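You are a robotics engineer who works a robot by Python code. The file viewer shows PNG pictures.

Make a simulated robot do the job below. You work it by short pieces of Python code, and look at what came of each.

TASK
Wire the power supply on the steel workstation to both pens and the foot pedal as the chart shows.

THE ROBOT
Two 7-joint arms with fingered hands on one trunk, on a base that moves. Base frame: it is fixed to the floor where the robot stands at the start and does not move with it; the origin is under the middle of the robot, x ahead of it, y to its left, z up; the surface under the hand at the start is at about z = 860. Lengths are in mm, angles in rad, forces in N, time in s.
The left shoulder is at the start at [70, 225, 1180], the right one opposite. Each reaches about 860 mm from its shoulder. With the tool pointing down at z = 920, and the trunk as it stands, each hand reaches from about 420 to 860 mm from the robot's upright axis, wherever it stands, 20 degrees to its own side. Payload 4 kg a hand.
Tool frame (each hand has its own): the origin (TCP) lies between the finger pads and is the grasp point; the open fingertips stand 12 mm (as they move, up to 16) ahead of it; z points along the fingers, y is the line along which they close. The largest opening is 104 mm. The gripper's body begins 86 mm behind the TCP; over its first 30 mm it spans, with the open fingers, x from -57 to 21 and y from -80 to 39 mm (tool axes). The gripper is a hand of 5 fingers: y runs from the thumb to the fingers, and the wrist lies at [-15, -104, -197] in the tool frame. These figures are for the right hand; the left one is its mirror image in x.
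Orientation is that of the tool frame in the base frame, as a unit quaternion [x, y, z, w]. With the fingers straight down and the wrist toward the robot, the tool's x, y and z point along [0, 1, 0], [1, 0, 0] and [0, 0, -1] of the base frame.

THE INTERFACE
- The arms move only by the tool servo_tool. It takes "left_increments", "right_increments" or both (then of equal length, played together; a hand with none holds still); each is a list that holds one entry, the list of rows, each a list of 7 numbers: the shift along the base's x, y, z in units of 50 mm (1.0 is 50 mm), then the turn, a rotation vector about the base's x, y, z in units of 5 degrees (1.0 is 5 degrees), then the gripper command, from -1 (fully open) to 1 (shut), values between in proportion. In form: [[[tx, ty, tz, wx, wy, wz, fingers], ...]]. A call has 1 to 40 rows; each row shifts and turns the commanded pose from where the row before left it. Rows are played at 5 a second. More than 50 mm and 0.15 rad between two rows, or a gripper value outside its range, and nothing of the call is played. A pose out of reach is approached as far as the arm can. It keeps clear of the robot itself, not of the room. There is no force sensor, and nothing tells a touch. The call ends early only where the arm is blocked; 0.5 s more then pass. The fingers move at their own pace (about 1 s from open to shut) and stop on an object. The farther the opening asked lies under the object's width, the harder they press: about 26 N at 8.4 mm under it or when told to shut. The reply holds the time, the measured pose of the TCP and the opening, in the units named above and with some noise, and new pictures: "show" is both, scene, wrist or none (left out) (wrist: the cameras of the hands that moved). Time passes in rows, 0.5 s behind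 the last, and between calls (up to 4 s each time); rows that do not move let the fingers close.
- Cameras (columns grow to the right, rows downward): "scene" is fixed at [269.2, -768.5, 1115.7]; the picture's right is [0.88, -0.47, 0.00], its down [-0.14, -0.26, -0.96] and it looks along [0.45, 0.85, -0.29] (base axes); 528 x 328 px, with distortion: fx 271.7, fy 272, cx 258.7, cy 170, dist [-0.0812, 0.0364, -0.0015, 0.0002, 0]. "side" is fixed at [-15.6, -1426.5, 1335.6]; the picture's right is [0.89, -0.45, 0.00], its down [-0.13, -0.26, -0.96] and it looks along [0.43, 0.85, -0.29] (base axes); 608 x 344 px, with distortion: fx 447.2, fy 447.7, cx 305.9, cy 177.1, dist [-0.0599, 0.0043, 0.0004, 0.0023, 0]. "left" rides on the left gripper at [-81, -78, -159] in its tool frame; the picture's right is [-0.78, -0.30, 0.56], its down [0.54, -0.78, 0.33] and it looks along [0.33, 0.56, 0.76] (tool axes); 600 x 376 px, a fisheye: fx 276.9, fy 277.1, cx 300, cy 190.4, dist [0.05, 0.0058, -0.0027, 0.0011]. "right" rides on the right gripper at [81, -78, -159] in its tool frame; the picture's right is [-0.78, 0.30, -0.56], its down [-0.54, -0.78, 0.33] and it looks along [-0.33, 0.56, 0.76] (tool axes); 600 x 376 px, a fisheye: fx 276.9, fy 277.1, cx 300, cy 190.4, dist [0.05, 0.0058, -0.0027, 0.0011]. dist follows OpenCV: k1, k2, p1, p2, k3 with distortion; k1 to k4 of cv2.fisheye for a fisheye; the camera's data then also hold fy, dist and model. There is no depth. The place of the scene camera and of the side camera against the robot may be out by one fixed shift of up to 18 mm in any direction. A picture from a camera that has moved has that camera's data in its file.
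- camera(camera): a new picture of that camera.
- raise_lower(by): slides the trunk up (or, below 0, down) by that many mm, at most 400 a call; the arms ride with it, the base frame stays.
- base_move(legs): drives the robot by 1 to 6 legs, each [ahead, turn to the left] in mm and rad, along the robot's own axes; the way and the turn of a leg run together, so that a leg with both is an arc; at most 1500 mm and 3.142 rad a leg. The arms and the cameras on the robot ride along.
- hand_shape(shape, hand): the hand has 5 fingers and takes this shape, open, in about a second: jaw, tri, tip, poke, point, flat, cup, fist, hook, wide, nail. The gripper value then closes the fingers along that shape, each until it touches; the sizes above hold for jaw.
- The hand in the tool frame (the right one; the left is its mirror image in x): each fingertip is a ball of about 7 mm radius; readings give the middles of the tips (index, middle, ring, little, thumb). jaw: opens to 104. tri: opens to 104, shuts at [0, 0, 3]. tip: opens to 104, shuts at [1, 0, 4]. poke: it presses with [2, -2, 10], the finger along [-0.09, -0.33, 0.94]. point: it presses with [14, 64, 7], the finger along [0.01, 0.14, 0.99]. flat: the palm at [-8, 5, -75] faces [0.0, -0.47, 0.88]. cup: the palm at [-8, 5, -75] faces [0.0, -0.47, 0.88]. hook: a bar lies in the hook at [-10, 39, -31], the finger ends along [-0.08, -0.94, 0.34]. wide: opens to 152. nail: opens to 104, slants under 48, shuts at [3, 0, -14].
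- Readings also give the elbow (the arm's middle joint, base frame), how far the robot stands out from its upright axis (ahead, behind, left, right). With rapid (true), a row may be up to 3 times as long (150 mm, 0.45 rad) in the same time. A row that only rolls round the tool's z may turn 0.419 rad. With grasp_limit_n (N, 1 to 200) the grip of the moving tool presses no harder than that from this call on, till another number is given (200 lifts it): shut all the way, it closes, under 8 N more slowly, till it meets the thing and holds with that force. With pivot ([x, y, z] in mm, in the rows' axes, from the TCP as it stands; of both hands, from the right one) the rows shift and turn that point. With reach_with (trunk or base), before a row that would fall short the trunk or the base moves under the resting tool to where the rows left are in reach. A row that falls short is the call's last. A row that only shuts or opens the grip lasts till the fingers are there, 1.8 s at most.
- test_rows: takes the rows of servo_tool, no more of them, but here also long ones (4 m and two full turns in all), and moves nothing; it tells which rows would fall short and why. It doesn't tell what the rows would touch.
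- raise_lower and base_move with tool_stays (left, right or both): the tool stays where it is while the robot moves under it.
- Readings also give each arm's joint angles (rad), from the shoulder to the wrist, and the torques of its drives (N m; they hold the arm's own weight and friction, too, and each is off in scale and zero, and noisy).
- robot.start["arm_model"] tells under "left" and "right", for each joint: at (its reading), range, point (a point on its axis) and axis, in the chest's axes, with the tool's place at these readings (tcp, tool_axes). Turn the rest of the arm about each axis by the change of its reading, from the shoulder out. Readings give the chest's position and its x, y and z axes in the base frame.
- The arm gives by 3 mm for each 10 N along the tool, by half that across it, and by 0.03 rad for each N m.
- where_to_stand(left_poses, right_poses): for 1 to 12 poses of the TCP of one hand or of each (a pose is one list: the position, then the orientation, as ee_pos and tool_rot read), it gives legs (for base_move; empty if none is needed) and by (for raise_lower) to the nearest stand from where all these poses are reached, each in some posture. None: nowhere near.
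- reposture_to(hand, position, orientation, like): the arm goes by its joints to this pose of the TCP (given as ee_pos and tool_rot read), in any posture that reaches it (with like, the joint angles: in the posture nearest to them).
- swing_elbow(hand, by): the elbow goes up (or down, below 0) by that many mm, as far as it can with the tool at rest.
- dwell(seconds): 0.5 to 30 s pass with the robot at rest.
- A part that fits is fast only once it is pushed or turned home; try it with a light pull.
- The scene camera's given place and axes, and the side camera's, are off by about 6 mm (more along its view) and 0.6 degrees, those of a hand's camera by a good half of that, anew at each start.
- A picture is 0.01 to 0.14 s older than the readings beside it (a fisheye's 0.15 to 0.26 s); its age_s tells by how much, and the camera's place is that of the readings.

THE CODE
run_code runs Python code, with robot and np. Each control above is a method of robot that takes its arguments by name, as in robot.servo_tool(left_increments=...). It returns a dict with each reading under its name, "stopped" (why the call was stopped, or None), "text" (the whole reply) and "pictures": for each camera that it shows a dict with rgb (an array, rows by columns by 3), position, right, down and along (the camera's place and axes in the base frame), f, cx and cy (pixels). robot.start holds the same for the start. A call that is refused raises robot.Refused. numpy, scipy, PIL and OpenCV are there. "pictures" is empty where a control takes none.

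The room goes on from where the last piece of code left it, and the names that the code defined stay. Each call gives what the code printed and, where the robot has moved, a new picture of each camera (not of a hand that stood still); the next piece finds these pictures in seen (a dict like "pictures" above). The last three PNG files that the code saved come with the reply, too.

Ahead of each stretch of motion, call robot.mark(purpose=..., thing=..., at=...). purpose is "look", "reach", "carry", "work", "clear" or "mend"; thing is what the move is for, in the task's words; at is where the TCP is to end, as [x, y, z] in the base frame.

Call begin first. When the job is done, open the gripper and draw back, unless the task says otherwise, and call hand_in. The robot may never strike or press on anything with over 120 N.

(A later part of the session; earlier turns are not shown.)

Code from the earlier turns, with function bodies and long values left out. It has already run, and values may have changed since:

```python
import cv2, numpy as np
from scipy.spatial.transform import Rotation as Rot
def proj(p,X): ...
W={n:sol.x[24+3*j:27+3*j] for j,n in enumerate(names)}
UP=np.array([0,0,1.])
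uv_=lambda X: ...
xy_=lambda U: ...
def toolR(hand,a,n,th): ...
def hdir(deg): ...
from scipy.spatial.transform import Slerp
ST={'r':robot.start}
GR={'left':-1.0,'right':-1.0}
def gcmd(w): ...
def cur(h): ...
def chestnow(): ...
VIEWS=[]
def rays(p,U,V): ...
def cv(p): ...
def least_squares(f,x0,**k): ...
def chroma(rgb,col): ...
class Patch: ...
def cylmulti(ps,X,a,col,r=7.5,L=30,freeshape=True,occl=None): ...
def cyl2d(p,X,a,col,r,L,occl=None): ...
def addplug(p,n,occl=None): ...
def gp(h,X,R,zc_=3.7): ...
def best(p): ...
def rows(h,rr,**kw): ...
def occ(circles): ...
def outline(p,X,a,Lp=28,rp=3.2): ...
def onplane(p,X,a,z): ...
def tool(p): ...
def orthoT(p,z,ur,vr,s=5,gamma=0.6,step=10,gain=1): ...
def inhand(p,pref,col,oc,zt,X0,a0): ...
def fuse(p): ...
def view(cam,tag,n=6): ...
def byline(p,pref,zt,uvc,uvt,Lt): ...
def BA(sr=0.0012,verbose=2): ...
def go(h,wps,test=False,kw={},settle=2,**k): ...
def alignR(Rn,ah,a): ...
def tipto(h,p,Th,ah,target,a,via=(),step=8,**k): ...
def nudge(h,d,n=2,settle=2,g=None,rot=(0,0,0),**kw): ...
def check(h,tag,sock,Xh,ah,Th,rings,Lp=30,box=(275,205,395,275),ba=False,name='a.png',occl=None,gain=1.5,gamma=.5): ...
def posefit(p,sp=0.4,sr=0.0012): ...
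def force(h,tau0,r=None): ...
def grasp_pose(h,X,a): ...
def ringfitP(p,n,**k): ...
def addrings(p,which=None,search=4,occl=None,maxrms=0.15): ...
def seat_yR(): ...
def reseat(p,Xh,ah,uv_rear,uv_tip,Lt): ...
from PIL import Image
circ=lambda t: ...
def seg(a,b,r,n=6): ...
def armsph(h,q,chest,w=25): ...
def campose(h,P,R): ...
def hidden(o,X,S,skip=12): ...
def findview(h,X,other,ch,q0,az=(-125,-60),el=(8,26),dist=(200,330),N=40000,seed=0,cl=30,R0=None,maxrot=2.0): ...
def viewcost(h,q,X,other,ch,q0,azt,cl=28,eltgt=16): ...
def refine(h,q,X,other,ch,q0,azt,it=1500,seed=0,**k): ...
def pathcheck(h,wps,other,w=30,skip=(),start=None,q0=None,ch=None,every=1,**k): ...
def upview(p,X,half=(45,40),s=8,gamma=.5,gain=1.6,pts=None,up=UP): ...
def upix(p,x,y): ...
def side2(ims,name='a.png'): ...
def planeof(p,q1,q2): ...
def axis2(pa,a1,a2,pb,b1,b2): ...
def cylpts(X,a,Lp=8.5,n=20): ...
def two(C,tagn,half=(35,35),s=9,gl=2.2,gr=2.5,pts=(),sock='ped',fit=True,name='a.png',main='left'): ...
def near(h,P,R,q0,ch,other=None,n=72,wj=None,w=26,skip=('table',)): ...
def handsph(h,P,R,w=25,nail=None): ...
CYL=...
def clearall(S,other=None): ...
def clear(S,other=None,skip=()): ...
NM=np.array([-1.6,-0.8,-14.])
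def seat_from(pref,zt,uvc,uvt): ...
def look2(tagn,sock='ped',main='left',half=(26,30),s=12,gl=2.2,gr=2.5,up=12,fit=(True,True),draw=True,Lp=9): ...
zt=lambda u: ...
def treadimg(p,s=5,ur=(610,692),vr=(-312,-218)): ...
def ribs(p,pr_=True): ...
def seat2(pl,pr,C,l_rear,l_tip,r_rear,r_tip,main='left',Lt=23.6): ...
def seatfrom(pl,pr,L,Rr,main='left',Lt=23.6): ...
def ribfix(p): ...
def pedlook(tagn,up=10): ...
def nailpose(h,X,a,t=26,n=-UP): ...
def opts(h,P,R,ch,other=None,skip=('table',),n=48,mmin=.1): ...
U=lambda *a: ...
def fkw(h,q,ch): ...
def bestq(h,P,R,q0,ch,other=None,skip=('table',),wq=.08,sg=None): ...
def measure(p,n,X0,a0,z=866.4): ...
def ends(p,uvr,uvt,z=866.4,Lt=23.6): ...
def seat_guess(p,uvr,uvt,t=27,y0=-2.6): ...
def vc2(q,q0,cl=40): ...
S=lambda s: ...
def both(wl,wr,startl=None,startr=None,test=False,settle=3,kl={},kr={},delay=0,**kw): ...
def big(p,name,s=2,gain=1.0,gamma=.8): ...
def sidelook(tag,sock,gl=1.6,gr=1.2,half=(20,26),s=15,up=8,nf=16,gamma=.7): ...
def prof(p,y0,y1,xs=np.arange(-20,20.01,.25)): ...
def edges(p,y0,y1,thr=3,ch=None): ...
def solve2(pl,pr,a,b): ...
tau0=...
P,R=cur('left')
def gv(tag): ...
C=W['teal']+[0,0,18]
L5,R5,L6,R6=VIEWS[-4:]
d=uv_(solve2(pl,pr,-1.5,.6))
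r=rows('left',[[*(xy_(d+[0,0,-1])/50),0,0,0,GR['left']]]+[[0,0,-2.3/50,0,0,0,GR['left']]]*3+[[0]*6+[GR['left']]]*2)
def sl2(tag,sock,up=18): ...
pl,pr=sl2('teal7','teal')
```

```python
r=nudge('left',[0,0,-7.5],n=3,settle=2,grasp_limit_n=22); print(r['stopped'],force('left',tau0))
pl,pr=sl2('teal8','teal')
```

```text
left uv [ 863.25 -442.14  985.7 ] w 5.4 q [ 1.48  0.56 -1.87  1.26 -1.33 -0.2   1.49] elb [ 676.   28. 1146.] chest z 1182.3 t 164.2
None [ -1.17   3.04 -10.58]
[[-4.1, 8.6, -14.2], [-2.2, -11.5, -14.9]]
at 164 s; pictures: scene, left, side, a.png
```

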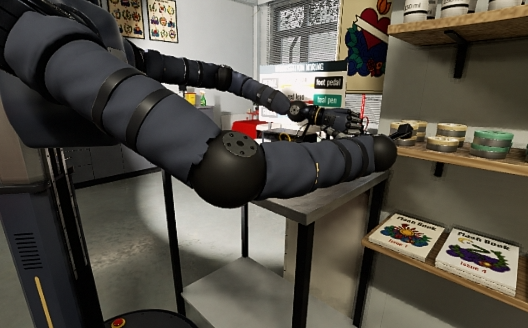

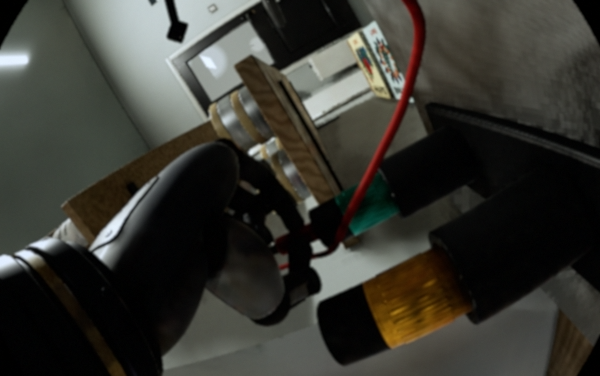

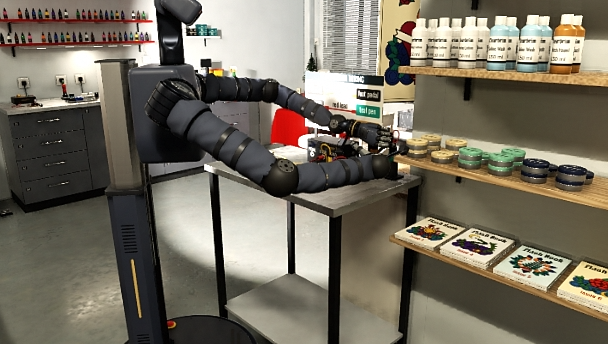

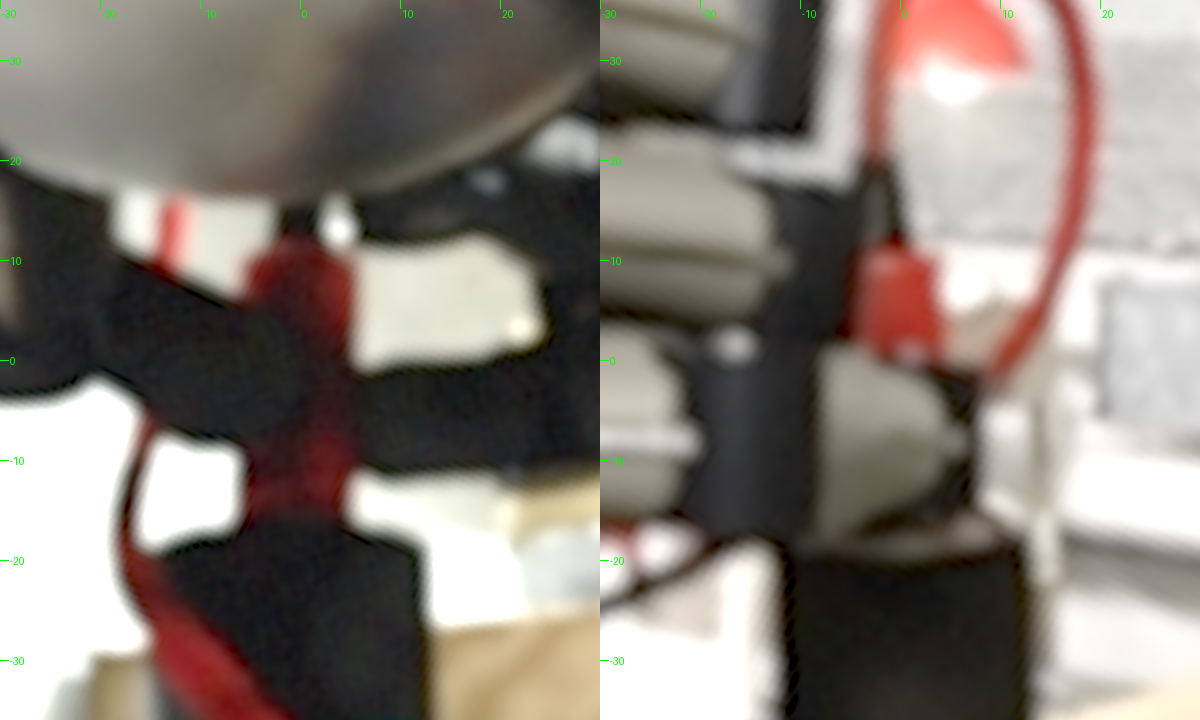

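```python
r=nudge('left',[0,0,-5],n=2,settle=2); print(r['stopped'],force('left',tau0))
pl,pr=sl2('teal9','teal')
```

```text
left uv [ 862.97 -441.33  984.8 ] w 5.4 q [ 1.47  0.56 -1.86  1.25 -1.36 -0.2   1.5 ] elb [ 678.   29. 1146.] chest z 1182.0 t 165.2
None [ -1.66   4.75 -14.41]
[[-2.3, 9.0, -13.2], [-0.6, -11.8, -15.5]]
at 165 s; pictures: scene, side, a.png
```

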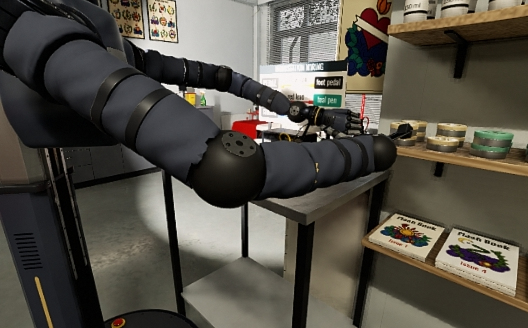

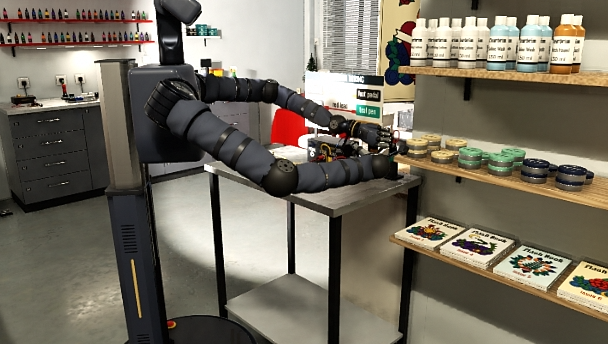

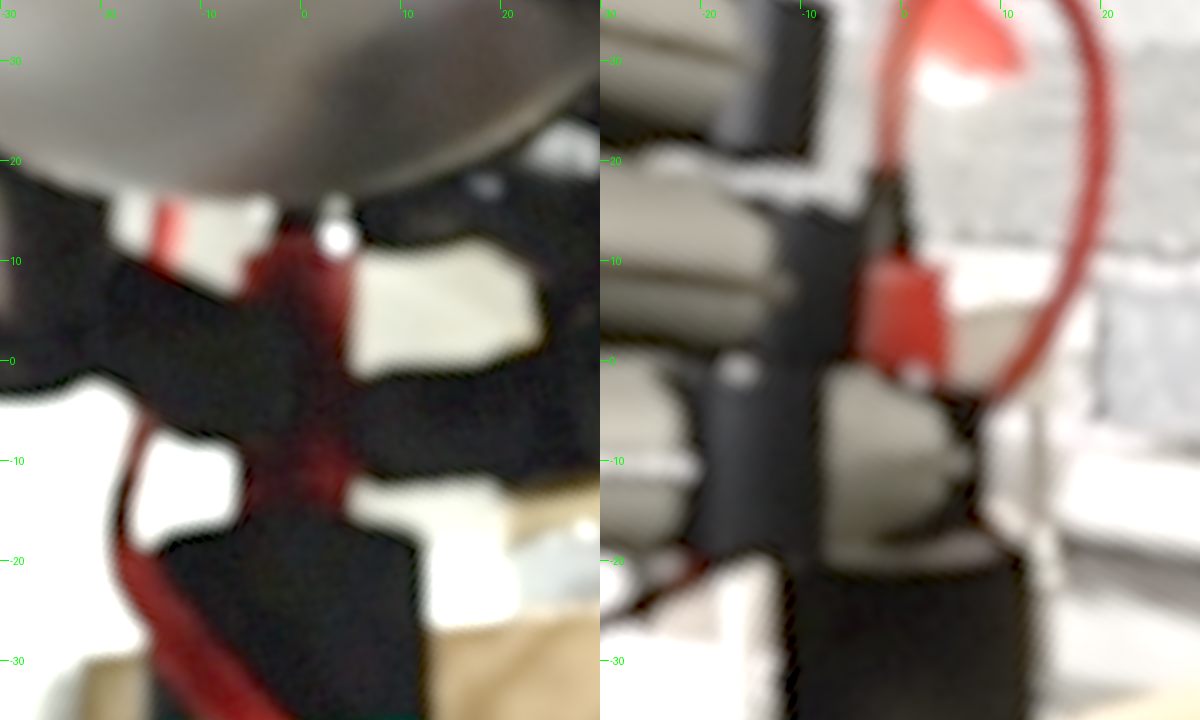

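```python
r=nudge('left',[0,0,-2.5],n=1,settle=1); print(r['stopped'],force('left',tau0))
pl,pr=sl2('teal10','teal'); Image.open('a.png').save('b.png')
r=nudge('left',[0,0,17.5],n=4,settle=2); print(r['stopped'],force('left',tau0))
pl,pr=sl2('teal11','teal')
```

```text
left uv [ 863.09 -442.31  982.9 ] w 5.5 q [ 1.46  0.56 -1.86  1.24 -1.38 -0.2   1.52] elb [ 677.   27. 1145.] chest z 1182.0 t 166.1
None [ -2.58   5.43 -14.71]
[[-2.3, 9.0, -13.2], [-0.2, -11.7, -15.8]]
left uv [ 864.44 -441.67  986.9 ] w 5.0 q [ 1.48  0.56 -1.87  1.26 -1.31 -0.18  1.46] elb [ 678.   31. 1148.] chest z 1181.8 t 167.8
None [-0.9   4.06  3.4 ]
[[-5.3, 9.2, -12.7], [-1.7, -12.3, -15.0]]
at 168 s; pictures: scene, side, b.png, a.png
```

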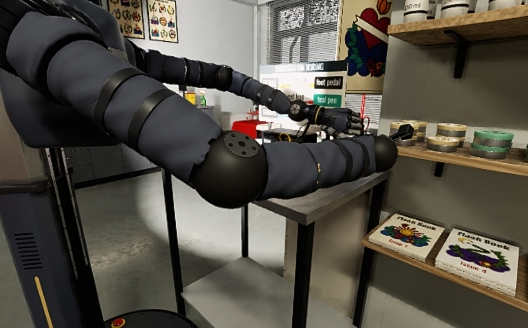

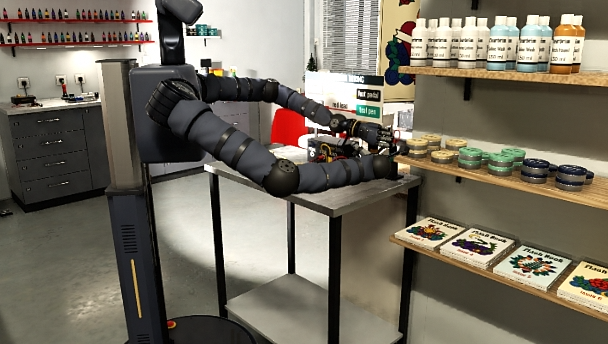

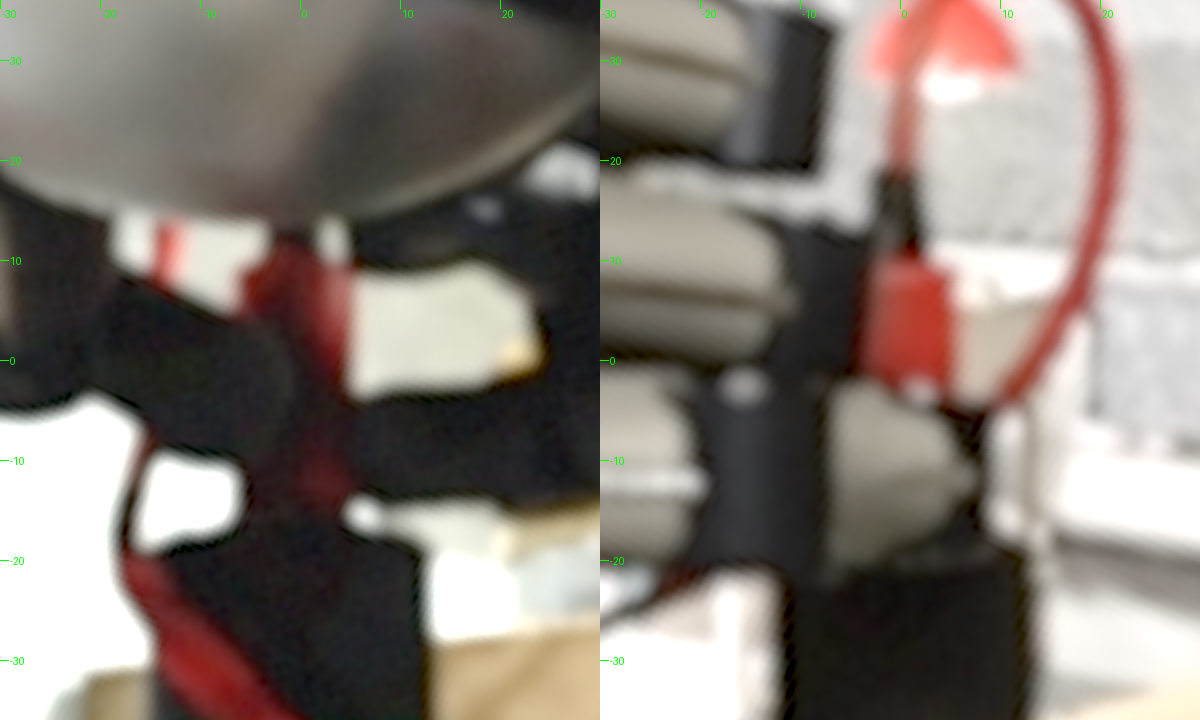

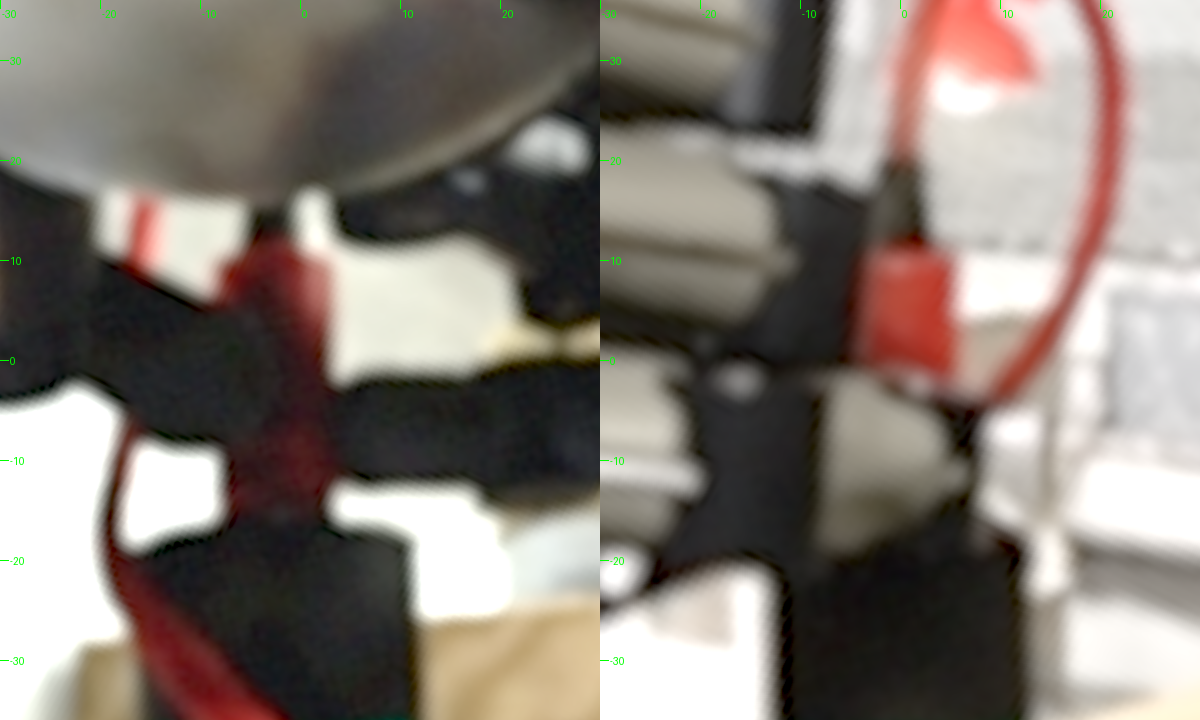

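```python
CYL['tplug']=((855.2,-436.2),7,1015)
P,R=cur('left'); print('now z',uv_(R[:,2]),np.degrees(np.arctan2(*uv_(R[:,2])[1::-1])),'cam',uv_(P+R@[-81,-78,-159]))
ch=chestnow(); oth=armsph('right',np.array(ST['r']['right_joint angles']),ch,30)
for t in (6,12,18,24):
    for psi in (-60,-50,-40,-30,-20,-10,0):
        Rg=toolR('left',-UP,hdir(psi),t); Pg=W['gold']+[0,0,16]-Rg@NM
        c=clearall(handsph('left',Pg,Rg,6),oth); c={k:int(v) for k,v in c.items() if v<22 and k not in('gold',)}
        print(t,psi,'cam',uv_(Pg+Rg@[-81,-78,-159]).round(),c,opts('left',Pg,Rg,ch,oth,skip=('gold','yloop')))
```

```text
now z [ 0.8  -0.57 -0.21] -35.377167654694404 cam [ 770.16 -277.42  941.52]
6 -60 cam [ 845. -182.  926.] {'psu': -24, 'chart': 18}  | +1 m0.91 [ 0.8  0.5 -0.5  1.1 -1.1  1.   0.3] -24 psu | -1 m0.36 [ 1.5  0.7 -2.1  1.1 -2.5 -0.8  2.6] -24 psu
6 -50 cam [ 816. -186.  926.] {'psu': -24}  | +1 m0.94 [ 0.7  0.5 -0.5  1.3 -1.2  0.7  0.5] -24 psu | -1 m0.52 [ 1.5  0.8 -2.   1.3 -2.3 -0.5  2.4] -24 psu
6 -40 cam [ 788. -195.  926.] {'psu': -13}  | +1 m1.09 [ 1.   0.8 -1.1  1.4 -0.6  0.2  0.2] -12 psu | -1 m0.47 [ 0.6  0.1  0.1  1.4  1.2 -1.  -2.5] -13 psu
6 -30 cam [ 761. -209.  926.] {'psu': 13, 'pblock': 16, 'yloop': -2}  | +1 m0.78 [ 0.6  0.5 -0.5  1.5 -2.1  0.4  1.3] 13 psu | -1 m0.99 [ 1.   0.8 -1.2  1.5 -0.2 -0.1 -0.2] 13 psu
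6 -20 cam [ 738. -228.  926.] {'pblock': 0, 'yloop': -24, 'yplug': 13}  | +1 m0.36 [ 1.6  0.7 -2.1  1.6  2.5  0.6 -2.3] 0 pblock | -1 m0.77 [ 0.5  0.4 -0.4  1.6  0.5 -0.5 -1.4] 0 pblock
6 -10 cam [ 718. -250.  926.] {'pblock': 0, 'tread': 13, 'yloop': -24, 'yplug': -15}  | +1 m0.11 [ 1.5  0.7 -2.   1.6  2.7  0.8 -2.6] -15 yplug | -1 m0.60 [ 1.5  0.7 -2.   1.6 -0.4 -0.8  0.6] -15 yplug
6 0 cam [ 702. -275.  926.] {'pblock': 0, 'tread': 9, 'yloop': -15, 'teal': 17, 'yplug': -13, 'tplug': 21}  | +1 m0.10 [ 0.7  0.4 -0.8  1.6  2.8  0.8  2.7] -13 yplug | -1 m0.68 [ 0.6  0.3 -0.5  1.6 -0.4 -0.7 -0.7] -13 yplug
12 -60 cam [ 843. -177.  942.] {'psu': -24, 'chart': 16}  | +1 m0.92 [ 0.8  0.5 -0.5  1.1 -1.2  1.   0.5] -24 psu | -1 m0.38 [ 0.8  0.3 -0.2  1.1  1.6 -1.2 -2.6] -24 psu
12 -50 cam [ 812. -182.  942.] {'psu': -24}  | +1 m0.95 [ 0.8  0.6 -0.5  1.3 -1.3  0.7  0.7] -24 psu | -1 m0.53 [ 0.8  0.6 -0.5  1.3  1.8 -0.7 -2.5] -24 psu
12 -40 cam [ 783. -192.  942.] {'psu': -8, 'yloop': 21}  | +1 m1.08 [ 1.1  0.8 -1.3  1.4 -0.6  0.1  0.4] -8 psu | -1 m0.49 [ 0.6  0.1  0.1  1.4  1.1 -1.1 -2.3] -8 psu
12 -30 cam [ 756. -206.  942.] {'psu': 18, 'yloop': -7}  | +1 m0.70 [ 0.6  0.4 -0.4  1.5 -2.2  0.6  1.3] 18 psu | -1 m0.98 [ 1.2  0.8 -1.4  1.5  0.  -0.2 -0.1] 18 psu
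12 -20 cam [ 732. -226.  942.] {'pblock': 17, 'yloop': -24, 'yplug': 12}  | +1 m0.26 [ 1.8  0.6 -2.3  1.6  2.6  0.6 -2.1] 12 yplug | -1 m0.59 [ 1.6  0.7 -2.   1.6 -0.4 -0.5  0.7] 12 yplug
12 -10 cam [ 712. -249.  942.] {'pblock': 17, 'yloop': -24, 'yplug': -13}  | -1 m0.58 [ 1.6  0.7 -2.   1.6 -0.2 -0.8  0.6] -13 yplug
12 0 cam [ 697. -275.  942.] {'pblock': 17, 'yloop': -12, 'teal': 18, 'yplug': -8, 'tplug': 21}  | -1 m0.70 [ 0.6  0.3 -0.6  1.6 -0.2 -0.8 -0.7] -8 yplug
18 -60 cam [ 841. -173.  959.] {'psu': -16, 'chart': 13}  | +1 m0.47 [ 0.8  0.1  0.3  1.1 -2.   1.5  0.6] -16 psu | -1 m0.46 [ 0.8  0.1  0.2  1.1  1.2 -1.4 -2.5] -16 psu
18 -50 cam [ 810. -178.  959.] {'psu': -16}  | +1 m0.52 [ 0.7  0.1  0.1  1.3 -2.   1.3  0.8] -16 psu | -1 m0.52 [ 0.7  0.1  0.1  1.3  1.1 -1.3 -2.4] -16 psu
18 -40 cam [ 780. -189.  959.] {'psu': -4, 'yloop': 19}  | +1 m0.66 [ 0.6  0.3 -0.1  1.4 -2.   1.   1. ] -4 psu | -1 m0.50 [ 0.6  0.1  0.1  1.4  1.  -1.1 -2.2] -4 psu
18 -30 cam [ 753. -204.  959.] {'yloop': -11}  | +1 m0.67 [ 0.6  0.4 -0.4  1.5 -2.2  0.7  1.4] 22 psu | -1 m0.81 [ 0.6  0.4 -0.4  1.5  1.  -0.7 -1.7] 22 psu
18 -20 cam [ 729. -224.  959.] {'yloop': -24, 'yplug': 17}  | +1 m0.28 [ 0.6  0.4 -0.4  1.6 -2.6  0.7  1.8] 17 yplug | -1 m0.79 [ 0.6  0.4 -0.4  1.6  0.6 -0.7 -1.3] 17 yplug
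18 -10 cam [ 708. -248.  959.] {'yloop': -24, 'yplug': -1}  | -1 m0.59 [ 0.6  0.2 -0.3  1.6  0.2 -0.8 -1.3] -1 yplug
18 0 cam [ 692. -275.  959.] {'yloop': -8, 'teal': 19, 'yplug': 2, 'tplug': 21}  | -1 m0.63 [ 0.6  0.2 -0.4  1.6 -0.1 -0.9 -0.8] 2 yplug
24 -60 cam [ 839. -171.  976.] {'psu': 1, 'chart': 8}  | +1 m0.97 [ 1.   0.6 -0.7  1.1 -1.2  1.   0.7] 0 chart | -1 m0.46 [ 0.9  0.1  0.3  1.1  1.  -1.5 -2.5] 0 chart
24 -50 cam [ 808. -177.  976.] {'psu': 1}  | +1 m0.45 [ 0.8  0.   0.2  1.3 -2.2  1.4  0.8] 1 psu | -1 m0.45 [ 0.8  0.   0.2  1.3  1.  -1.4 -2.3] 1 psu
24 -40 cam [ 778. -187.  976.] {'psu': 8, 'yloop': 18}  | +1 m0.50 [ 0.7  0.1  0.1  1.4 -2.2  1.2  1. ] 8 psu | -1 m0.50 [ 0.7  0.1  0.1  1.4  0.9 -1.2 -2.1] 8 psu
24 -30 cam [ 751. -203.  976.] {'yloop': -12}  | +1 m0.74 [ 0.8  0.6 -0.6  1.5 -2.1  0.7  1.7] 30 psu | -1 m0.97 [ 0.8  0.6 -0.6  1.5  1.  -0.7 -1.5] 30 psu
24 -20 cam [ 726. -224.  976.] {'yloop': -24}  | +1 m0.35 [ 0.8  0.6 -0.7  1.6 -2.5  0.7  2.1] 27 yplug | -1 m0.80 [ 0.7  0.4 -0.4  1.6  0.6 -0.8 -1.3] 27 yplug
24 -10 cam [ 706. -248.  976.] {'yloop': -24, 'yplug': 14}  | -1 m0.68 [ 0.6  0.3 -0.4  1.6  0.3 -0.9 -1.1] 14 yplug
24 0 cam [ 690. -275.  976.] {'yloop': -7, 'teal': 20, 'yplug': 18, 'tplug': 21}  | -1 m0.64 [ 0.7  0.2 -0.4  1.6  0.  -0.9 -0.8] 18 yplug
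at 168 s; pictures: none, as the robot has not moved
```

```python
for t in ['nail1','nail2','nail3','nail4','nail5','nail6','Lped1','pre_rR','at_rR','at_rR2','hold_rR','lift_rR']:
    v=gv(t); P,R=tool(v); print(t,uv_(P).round(1),'-x',uv_(-R[:,0]),'z',uv_(R[:,2]),'tilt',round(np.degrees(np.arcsin(R[2,0])),1),v['tips'][[0,4]].tolist())
big(gv('pre_rR'),'a.png',gain=1.3); big(gv('lift_rR'),'b.png',gain=1.3)
print({k:uv_(v) for k,v in W.items()})
```

```text
nail1 [ 751.8 -408.4  886.1] -x [-0.21 -0.79  0.57] z [-0.15 -0.55 -0.82] tilt -34.8 [[-1.2, 19.4, -12.4], [-2.1, -21.1, -15.5]]
nail2 [ 747.2 -399.1  858.6] -x [-0.48 -0.78  0.41] z [-0.21 -0.35 -0.91] tilt -24.0 [[-1.2, 19.4, -12.4], [-2.1, -21.1, -15.5]]
nail3 [ 749.3 -398.9  855.2] -x [-0.48 -0.78  0.41] z [-0.21 -0.35 -0.91] tilt -24.0 [[-1.2, 19.4, -12.4], [-2.1, -21.1, -15.5]]
nail4 [ 749.8 -400.7  854.1] -x [-0.48 -0.78  0.41] z [-0.21 -0.35 -0.91] tilt -24.0 [[-1.2, 19.4, -12.4], [-2.1, -21.1, -15.5]]
nail5 [ 749.6 -400.3  853.8] -x [-0.48 -0.78  0.41] z [-0.21 -0.35 -0.91] tilt -23.9 [[-3.6, 10.5, -12.4], [-2.8, -15.0, -15.5]]
nail6 [ 745.9 -399.4  870.3] -x [-0.48 -0.78  0.41] z [-0.21 -0.35 -0.91] tilt -23.9 [[-2.3, 9.4, -13.1], [-3.1, -12.8, -15.1]]
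Lped1 [ 723.3 -261.3  934.2] -x [-0.25 -0.35 -0.9 ] z [ 0.78  0.47 -0.4 ] tilt 64.3 [[-3.6, 7.8, -13.1], [-4.5, -13.2, -14.9]]
pre_rR [525.  153.4 882.8] -x [0.26 0.84 0.48] z [ 0.13  0.46 -0.88] tilt -28.9 [[-1.8, 20.7, -12.7], [-1.9, -21.3, -15.4]]
at_rR [526.4 151.5 857.4] -x [0.26 0.83 0.49] z [ 0.14  0.47 -0.87] tilt -29.2 [[-1.8, 20.7, -12.7], [-1.9, -21.3, -15.4]]
at_rR2 [526.4 150.1 854.3] -x [0.26 0.83 0.49] z [ 0.15  0.47 -0.87] tilt -29.2 [[-1.4, 20.2, -14.5], [-2.9, -20.9, -14.9]]
hold_rR [526.2 150.6 855.3] -x [0.26 0.83 0.49] z [ 0.14  0.47 -0.87] tilt -29.3 [[-2.7, 10.7, -12.7], [-3.1, -15.0, -15.5]]
lift_rR [532.7 149.4 881.2] -x [0.26 0.83 0.49] z [ 0.14  0.46 -0.87] tilt -29.1 [[-3.3, 9.1, -13.8], [-2.2, -13.0, -14.1]]
{'bJ': array([ 587.27, -426.05,  866.73]), 'bR': array([583.54, 124.63, 867.71]), 'c1': array([467.79, 207.73, 858.2 ]), 'gold': array([ 854.87, -352.43,  973.46]), 'ped': array([ 711.47, -265.17,  902.19]), 'rJ': array([ 526.07, -416.19,  866.7 ]), 'rR': array([522.5 , 134.49, 867.56]), 'sL': array([ 794.77, -149.85,  895.3 ]), 'sP': array([794.69, -87.8 , 895.29]), 'sS': array([ 794.8 , -211.85,  895.3 ]), 'teal': array([ 855.2 , -436.2 ,  973.45]), 'yJ': array([758.57, 129.12, 869.35]), 'yR': array([ 762.7 , -420.03,  866.48])}
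at 168 s; pictures: a.png, b.png
```

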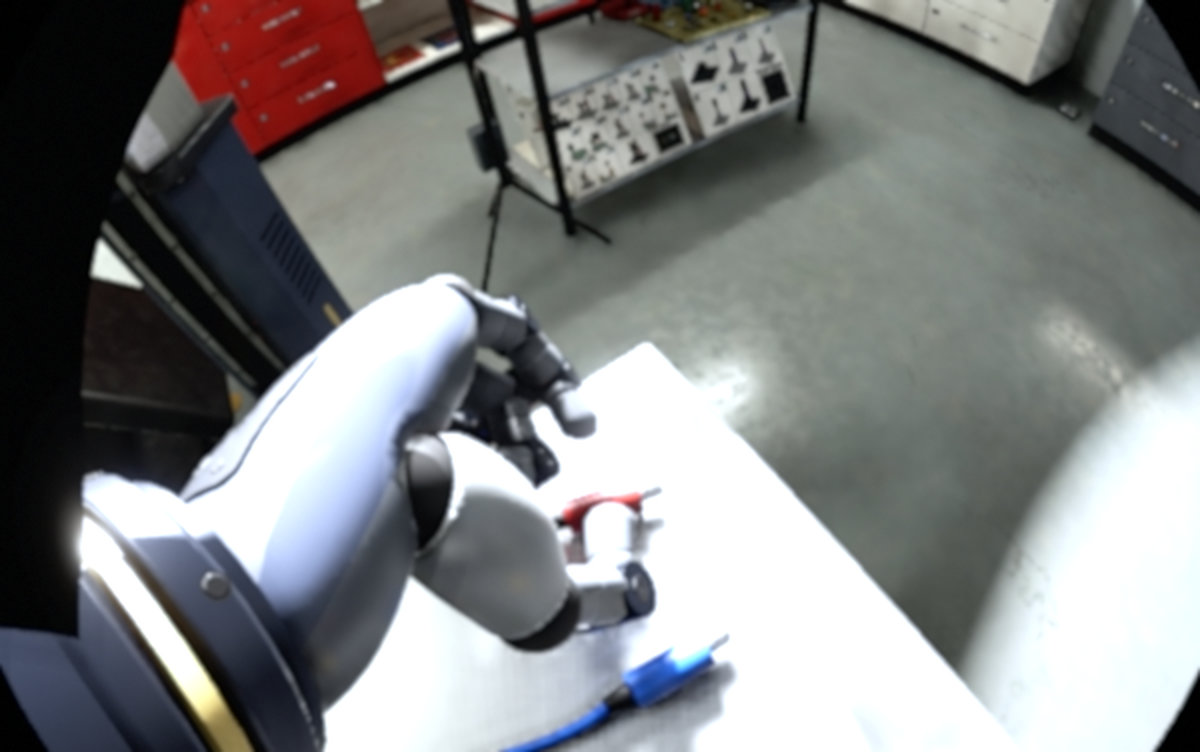

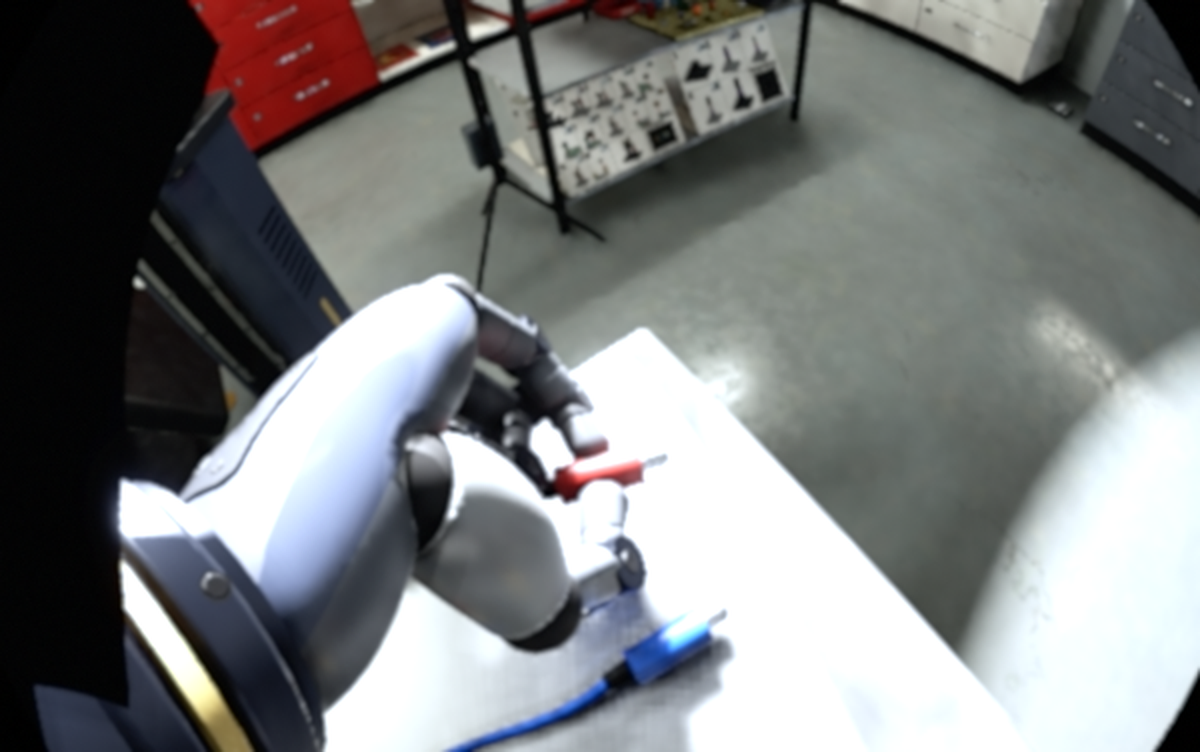

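```python
Xb,ab=ends(gv('lift_rR'),(314.5,338),(362,306.5)); Xb2,ab2=ends(gv('pre_rR'),(314,346.5),(363.5,318.5))
Xb=(Xb+Xb2)/2; ab=(ab+ab2)/np.linalg.norm(ab+ab2)
hb=np.degrees(np.arctan2(*uv_(ab)[1::-1]))
P0,Rc=cur('left'); n0=Rc[:,2]*[1,1,0]; n0/=np.linalg.norm(n0)
for dh in (0,-5,-10):
    Rp=toolR('left',hdir(hb+dh),-UP,24); Pp=Xb+[0,0,1]-Rp@NM
    print(dh,uv_(Pp),opts('left',Pp,Rp,ch,oth))
Rp=toolR('left',hdir(hb-5),-UP,24); Ph=Xb+[0,0,34]-Rp@NM
sl=Slerp([0,1],Rot.from_matrix([Rc,Rp])); Rf=lambda f:sl(f).as_matrix()
print(np.degrees(Rot.from_matrix(Rp@Rc.T).magnitude()),uv_(Rot.from_matrix(Rp@Rc.T).as_rotvec()))
g=gcmd(26)
wps=[(P0-n0*12+[0,0,22],Rc,g,12),(U(838,-400,1065),Rf(.03),g,30),(U(795,-210,1100),Rf(.25),g),(U(750,-50,1065),Rf(.55),g),(U(665,80,985),Rf(.85),g),(Ph+[0,0,25],Rp,g,30),(Ph,Rp,g,20)]
go('left',wps,test=True,g0=g)
q=pathcheck('left',wps,oth,w=26,skip=('teal','tplug'),g0=g); print(q)
```

```text
[589.  131.2 866.4] heading 86.8 len 37.7
[586.6 132.  866.4] heading 83.3 len 37.4
0 [587.36 135.93 853.96]  | +1 m0.28 [-0.9  2.2 -0.   2.  -1.   1.1  1. ] 113 psu | -1 m0.28 [-0.9  2.2 -0.   2.   2.2 -1.1 -2.1] 113 psu
-5 [587.73 135.95 853.96]  | +1 m0.27 [-0.9  2.3 -0.   2.1 -1.   1.1  1. ] 115 psu | -1 m0.27 [-0.9  2.3 -0.   2.1  2.1 -1.1 -2.1] 114 psu
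-10 [588.11 135.94 853.96]  | +1 m0.26 [-0.9  2.3 -0.   2.1 -1.1  1.1  1. ] 118 psu | -1 m0.26 [-0.9  2.3 -0.   2.1  2.1 -1.1 -2.1] 118 psu
115.30130154352285 [ 1.71  0.71 -0.78]
28 every row is in reach
left fingertips at the last pose, as now bent (base frame): [[514.0, 299.0, 902.0], [528.0, 271.0, 939.0], [533.0, 253.0, 939.0], [536.0, 240.0, 939.0], [535.0, 299.0, 903.0]]
[(0, 4, 'yloop', 0.69), (1, 0, 'yloop', 0.67), (2, -5, 'yloop', 0.63), (3, 2, 'yloop', 0.57), (4, 28, 'yloop', 0.51), (5, 53, 'yloop', 0.43), (6, 73, 'chart', 0.22), (7, 80, 'chart', 0.13), (8, 86, 'chart', 0.14), (9, 93, 'chart', 0.16), (10, 99, 'chart', 0.26), (11, 105, 'chart', 0.2), (12, 107, 'chart', 0.35), (13, 104, 'chart', 0.31), (14, 101, 'chart', 0.28), (15, 102, 'chart', 0.27), (16, 103, 'chart', 0.26), (17, 108, 'chart', 0.27), (18, 116, 'chart', 0.19), (19, 122, 'table', 0.13), (20, 105, 'table', 0.1), (21, 87, 'table', 0.08), (22, 70, 'table', 0.13), (23, 52, 'table', 0.12), (24, 37, 'table', 0.17), (25, 31, 'table', 0.22)]
[ 1.86  1.44 -2.31  2.12 -1.34  1.79  1.25]
at 168 s; pictures: scene, side
```

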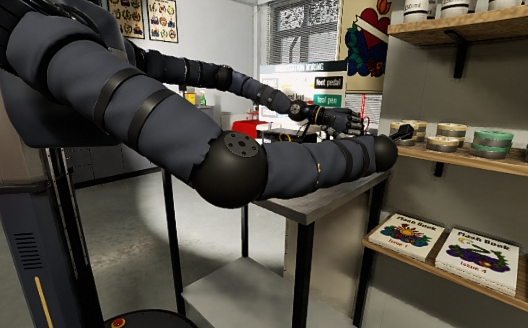

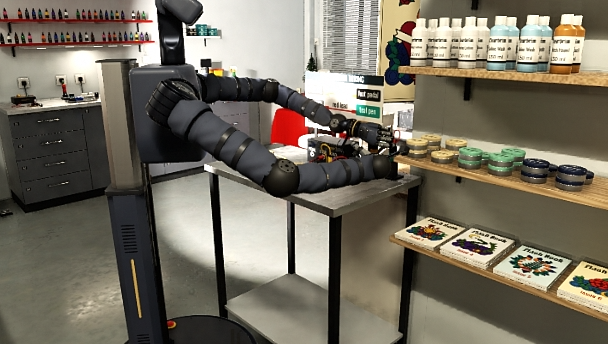

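```python
wps=[(P0-n0*5+[0,0,30],Rc,g,14),(U(852,-425,1062),Rf(.02),g,28),(U(825,-330,1095),Rf(.12),g),(U(795,-210,1100),Rf(.27),g),(U(750,-50,1065),Rf(.55),g),(U(665,80,985),Rf(.85),g),(Ph+[0,0,25],Rp,g,30),(Ph,Rp,g,20)]
go('left',wps,test=True,g0=g)
q=pathcheck('left',wps,oth,w=26,skip=('teal','tplug'),g0=g,every=2)
robot.mark(purpose='clear',thing='red cord plug in the teal pen',at=[float(x) for x in wps[0][0]])
r=rows('left',[[0,0,-1.5/50,0,0,0,g],[0]*6+[g]]); print(r['stopped'],force('left',tau0))
pl,pr=sl2('teal12','teal')
```

```text
28 every row is in reach
left fingertips at the last pose, as now bent (base frame): [[514.0, 299.0, 902.0], [528.0, 271.0, 939.0], [533.0, 253.0, 939.0], [536.0, 240.0, 939.0], [535.0, 299.0, 903.0]]
[(0, 5, 'yloop', 0.69), (2, 1, 'yloop', 0.64), (4, 36, 'yloop', 0.52), (6, 68, 'chart', 0.48), (8, 82, 'chart', 0.62), (10, 96, 'chart', 0.48), (12, 106, 'chart', 0.37), (14, 101, 'chart', 0.28), (16, 103, 'chart', 0.26), (18, 116, 'chart', 0.19), (20, 104, 'table', 0.1), (22, 70, 'table', 0.13), (24, 37, 'table', 0.17)]
left uv [ 865.02 -442.16  985.9 ] w 25.6 q [ 1.48  0.56 -1.86  1.26 -1.32 -0.18  1.47] elb [ 678.   31. 1148.] chest z 1181.9 t 168.9
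None [-2.07  2.39  0.19]
[[-2.7, 19.9, -13.8], [-2.4, -21.3, -14.4]]
at 169 s; pictures: scene, left, side, a.png
```

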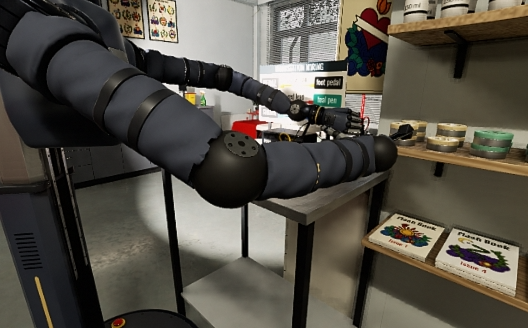

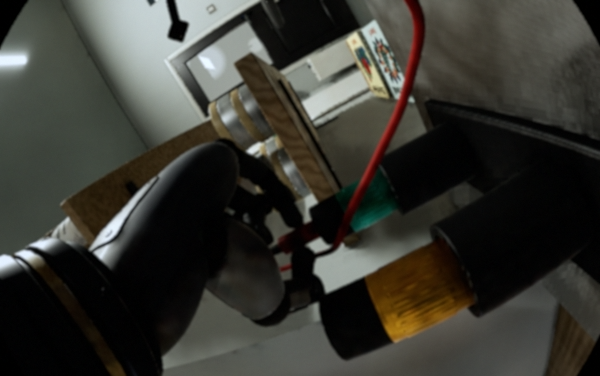

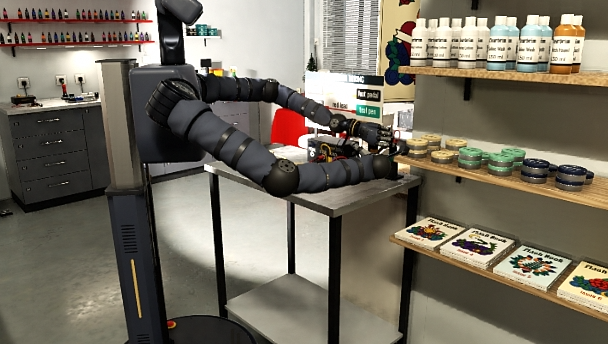

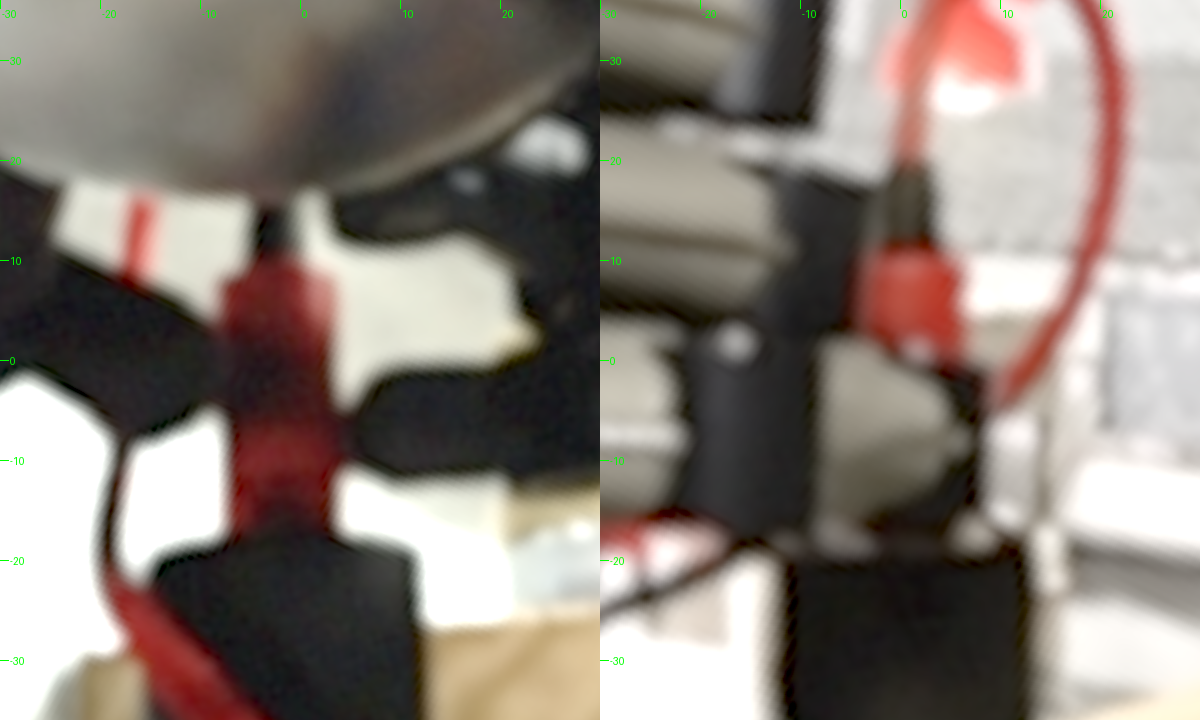

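```python
P0,Rc=cur('left'); g2=gcmd(34)
wps=[(P0-n0*6+[0,0,30],Rc,g2,14),(U(852,-425,1062),Rf(.02),g2,28),(U(825,-330,1095),Rf(.12),g2),(U(795,-210,1100),Rf(.27),g),(U(750,-50,1065),Rf(.55),g),(U(665,80,985),Rf(.85),g),(Ph+[0,0,25],Rp,g,30),(Ph,Rp,gcmd(25),20)]
robot.mark(purpose='reach',thing='blue cord short plug',at=[float(x) for x in Ph])
r=go('left',wps); print(r['stopped'])
pl=view('left','pre_bR',10); pr=view('right','Rteal_done',12)
big(pl,'a.png',gain=1.0); upview(pr,W['teal']+[0,0,18],(50,50),8,gain=1.2).save('b.png')
print(proj(cv(pl),Xb)*2)
```

```text
left uv [587.37 137.28 887.5 ] w 25.5 q [ 1.81  1.46 -2.24  2.13 -1.35  1.81  1.25] elb [ 581.  298. 1179.] chest z 1179.5 t 174.9
  miss [-0.36  1.33  0.54] [-0.09 -0.19 -0.13]
None
[607.39 507.96]
at 175 s; pictures: scene, left, side, a.png, b.png
```

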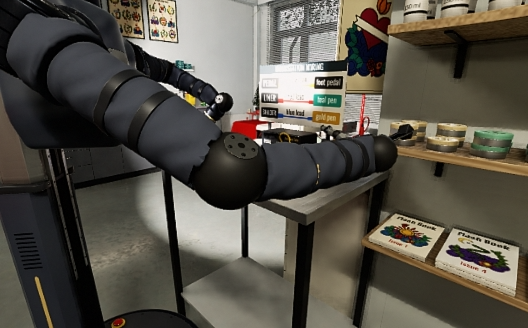

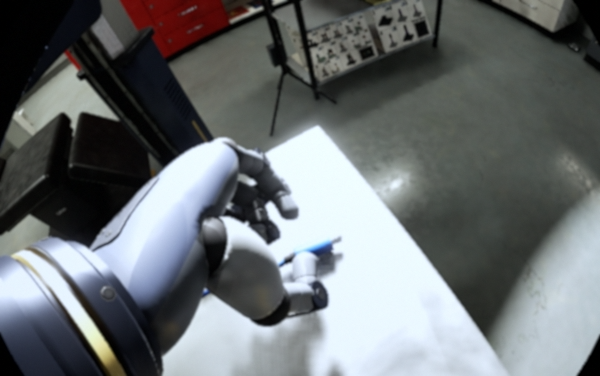

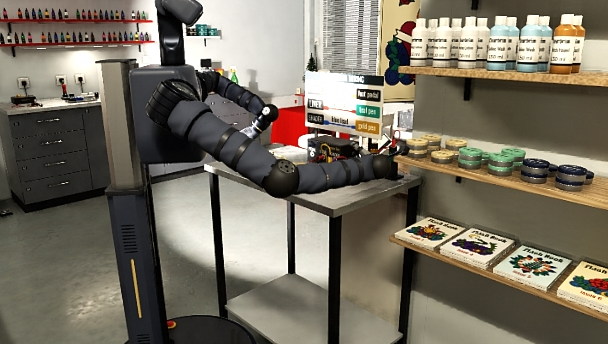

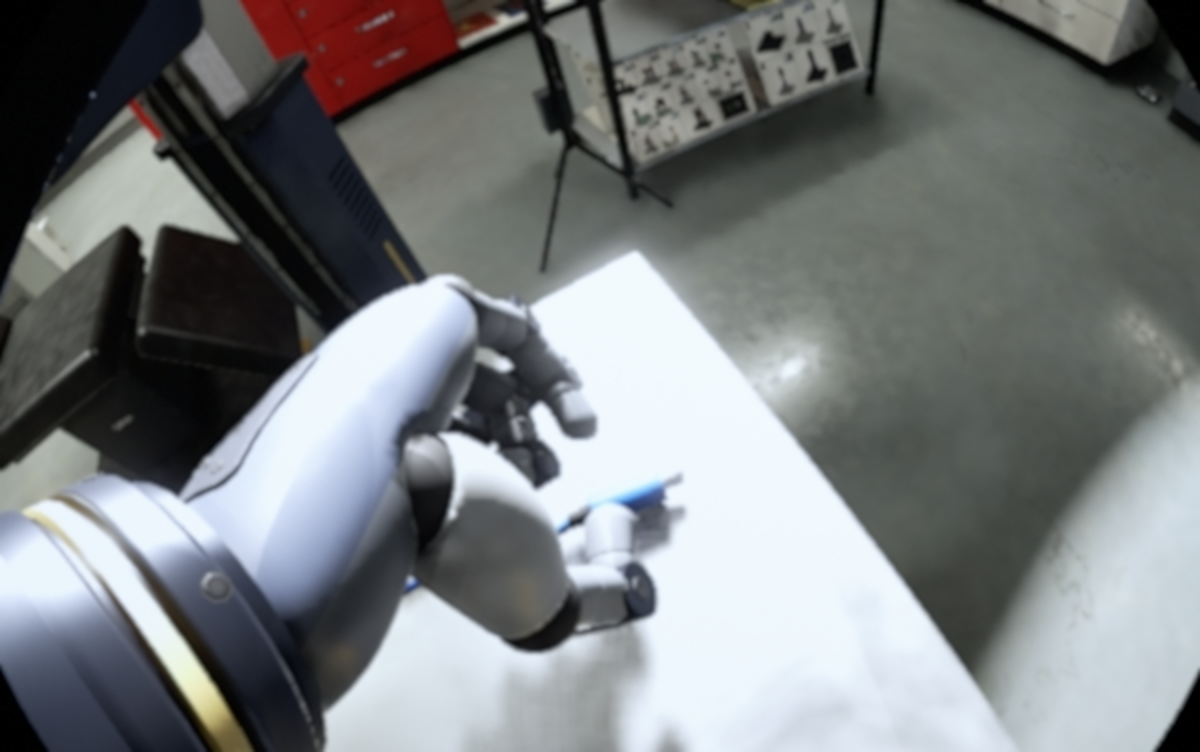

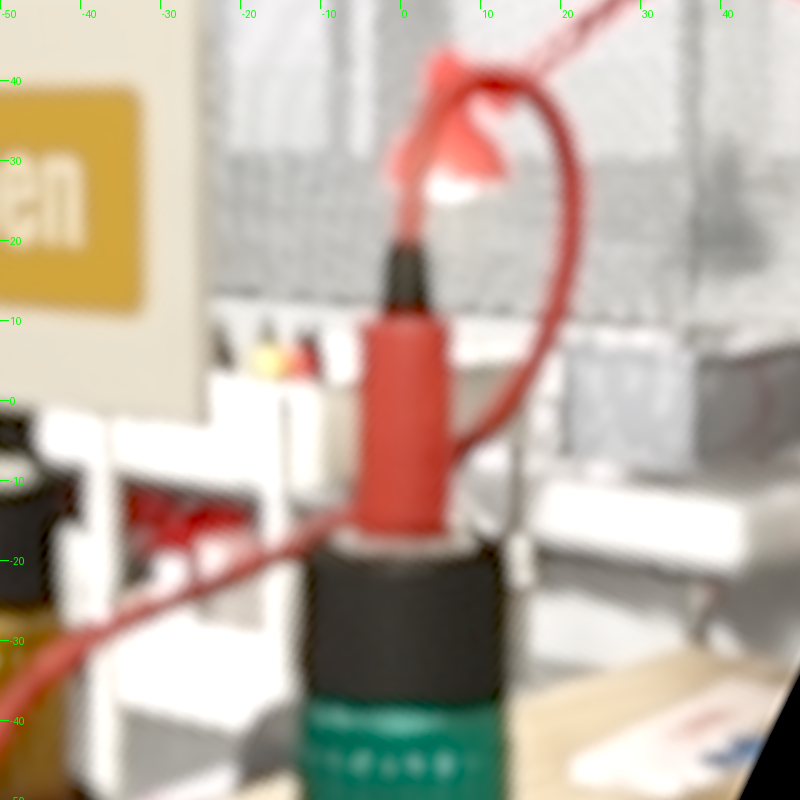

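```python
def vprof(p,C,x0,x1,ys):
    upview(p,C,(2,2),2); X,e1,e2=p['uvw']; A,B=np.meshgrid(np.linspace(x0,x1,8),ys)
    uv=proj(cv(p),(X+A[...,None]*e1+B[...,None]*e2).reshape(-1,3)).reshape(*A.shape,2).astype(np.float32)
    return cv2.remap(np.asarray(p['rgb'],np.float32),uv[...,0],uv[...,1],cv2.INTER_CUBIC).mean(1)
pr=view('right','Rteal_done2',30)
C=W['teal']+[0,0,14]
side2([upview(gv(t),C,(18,34),12,gain=1.1,gamma=.8) for t in ('Rteal4','Rteal1','Rteal_done2')],'a.png')
ys=np.arange(-24,24,1.)
print(ys.astype(int))
a=vprof(pr,C,-2,3,ys); print(a.T.round().astype(int))
a=vprof(pr,C,7,9,ys); print(a.T.round().astype(int))
a=vprof(gv('Rteal4'),C,3,4.5,ys); print(a.T.round().astype(int))
print(np.linalg.norm(cv(pr)['position']-C))
```

```text
[-24 -23 -22 -21 -20 -19 -18 -17 -16 -15 -14 -13 -12 -11 -10  -9  -8  -7  -6  -5  -4  -3  -2  -1   0   1   2   3   4   5   6   7   8   9  10  11  12  13  14  15  16  17  18  19  20  21  22  23]
[[ 10  10  10  10  10  10  15  20  37  74  95  94  99 114 124 127 128 129 130 130 130 130 132 135 136 138 139 140 140 139 139 139 140 141 143 144 146 141 106  56  27  21  23  26  28  30  38  57]
 [  9   9   9   9   9   9  13  17  29  54  55  29  13  14  17  18  17  18  18  18  18  19  19  20  21  22  22  22  22  22  22  23  23  24  24  26  30  35  26  12  10  16  20  23  26  28  32  41]
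 [  7   7   7   7   7   7  10  13  22  45  46  22   7   8  11  11  10  11  11  11  11  12  12  13  14  14  15  14  14  14  15  15  15  16  17  18  21  27  20   7   6  12  16  19  21  23  26  36]]
[[  6   6   6   6   6   6   6   6  13  49  93 103 111 137 145 146 140 129 123 111  96  79  64  70  94 114 120 120 117 113 107 101 130 194 224 212 201 199 173 122 119 137 141 137 141 143 145 150]
 [  5   5   5   5   5   5   5   4  10  43  82  90  98 122 128 127 121 110 103  88  67  42  17  17  43  70  84  88  88  85  79  74 105 172 205 194 185 184 161 115 115 134 138 134 137 139 141 146]
 [  4   4   4   4   4   4   4   2   6  35  71  78  85 110 117 118 114 103  97  83  64  39  14  11  35  59  70  73  73  70  66  62  95 163 197 187 179 178 155 108 108 127 131 126 130 131 132 137]]
[[  7   8   8   7   7   8  10  12  32  64  77  72  94 127 124 107 102 113 123 110 107 110 110 112 115 102  65  33  28  29  27  27  30  25  13   6   6   6   7  10  25  46  56  45  32  28  29  33]
 [  6   7   7   7   7   7   8   9  28  59  71  68  92 125 121 103  96 107 116 103  97  97  95  97 101  87  49  13   5   5   5   7  14  15   7   4   5   5   6   9  22  43  52  42  29  25  26  29]
 [  5   5   5   5   5   5   6   5  22  49  59  56  80 114 110  93  88  99 108  93  86  82  78  79  83  73  39   7   1   2   2   4  10  12   5   3   4   4   4   5  16  35  43  33  21  18  18  21]]
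277.5289554755578
at 175 s; pictures: a.png
```

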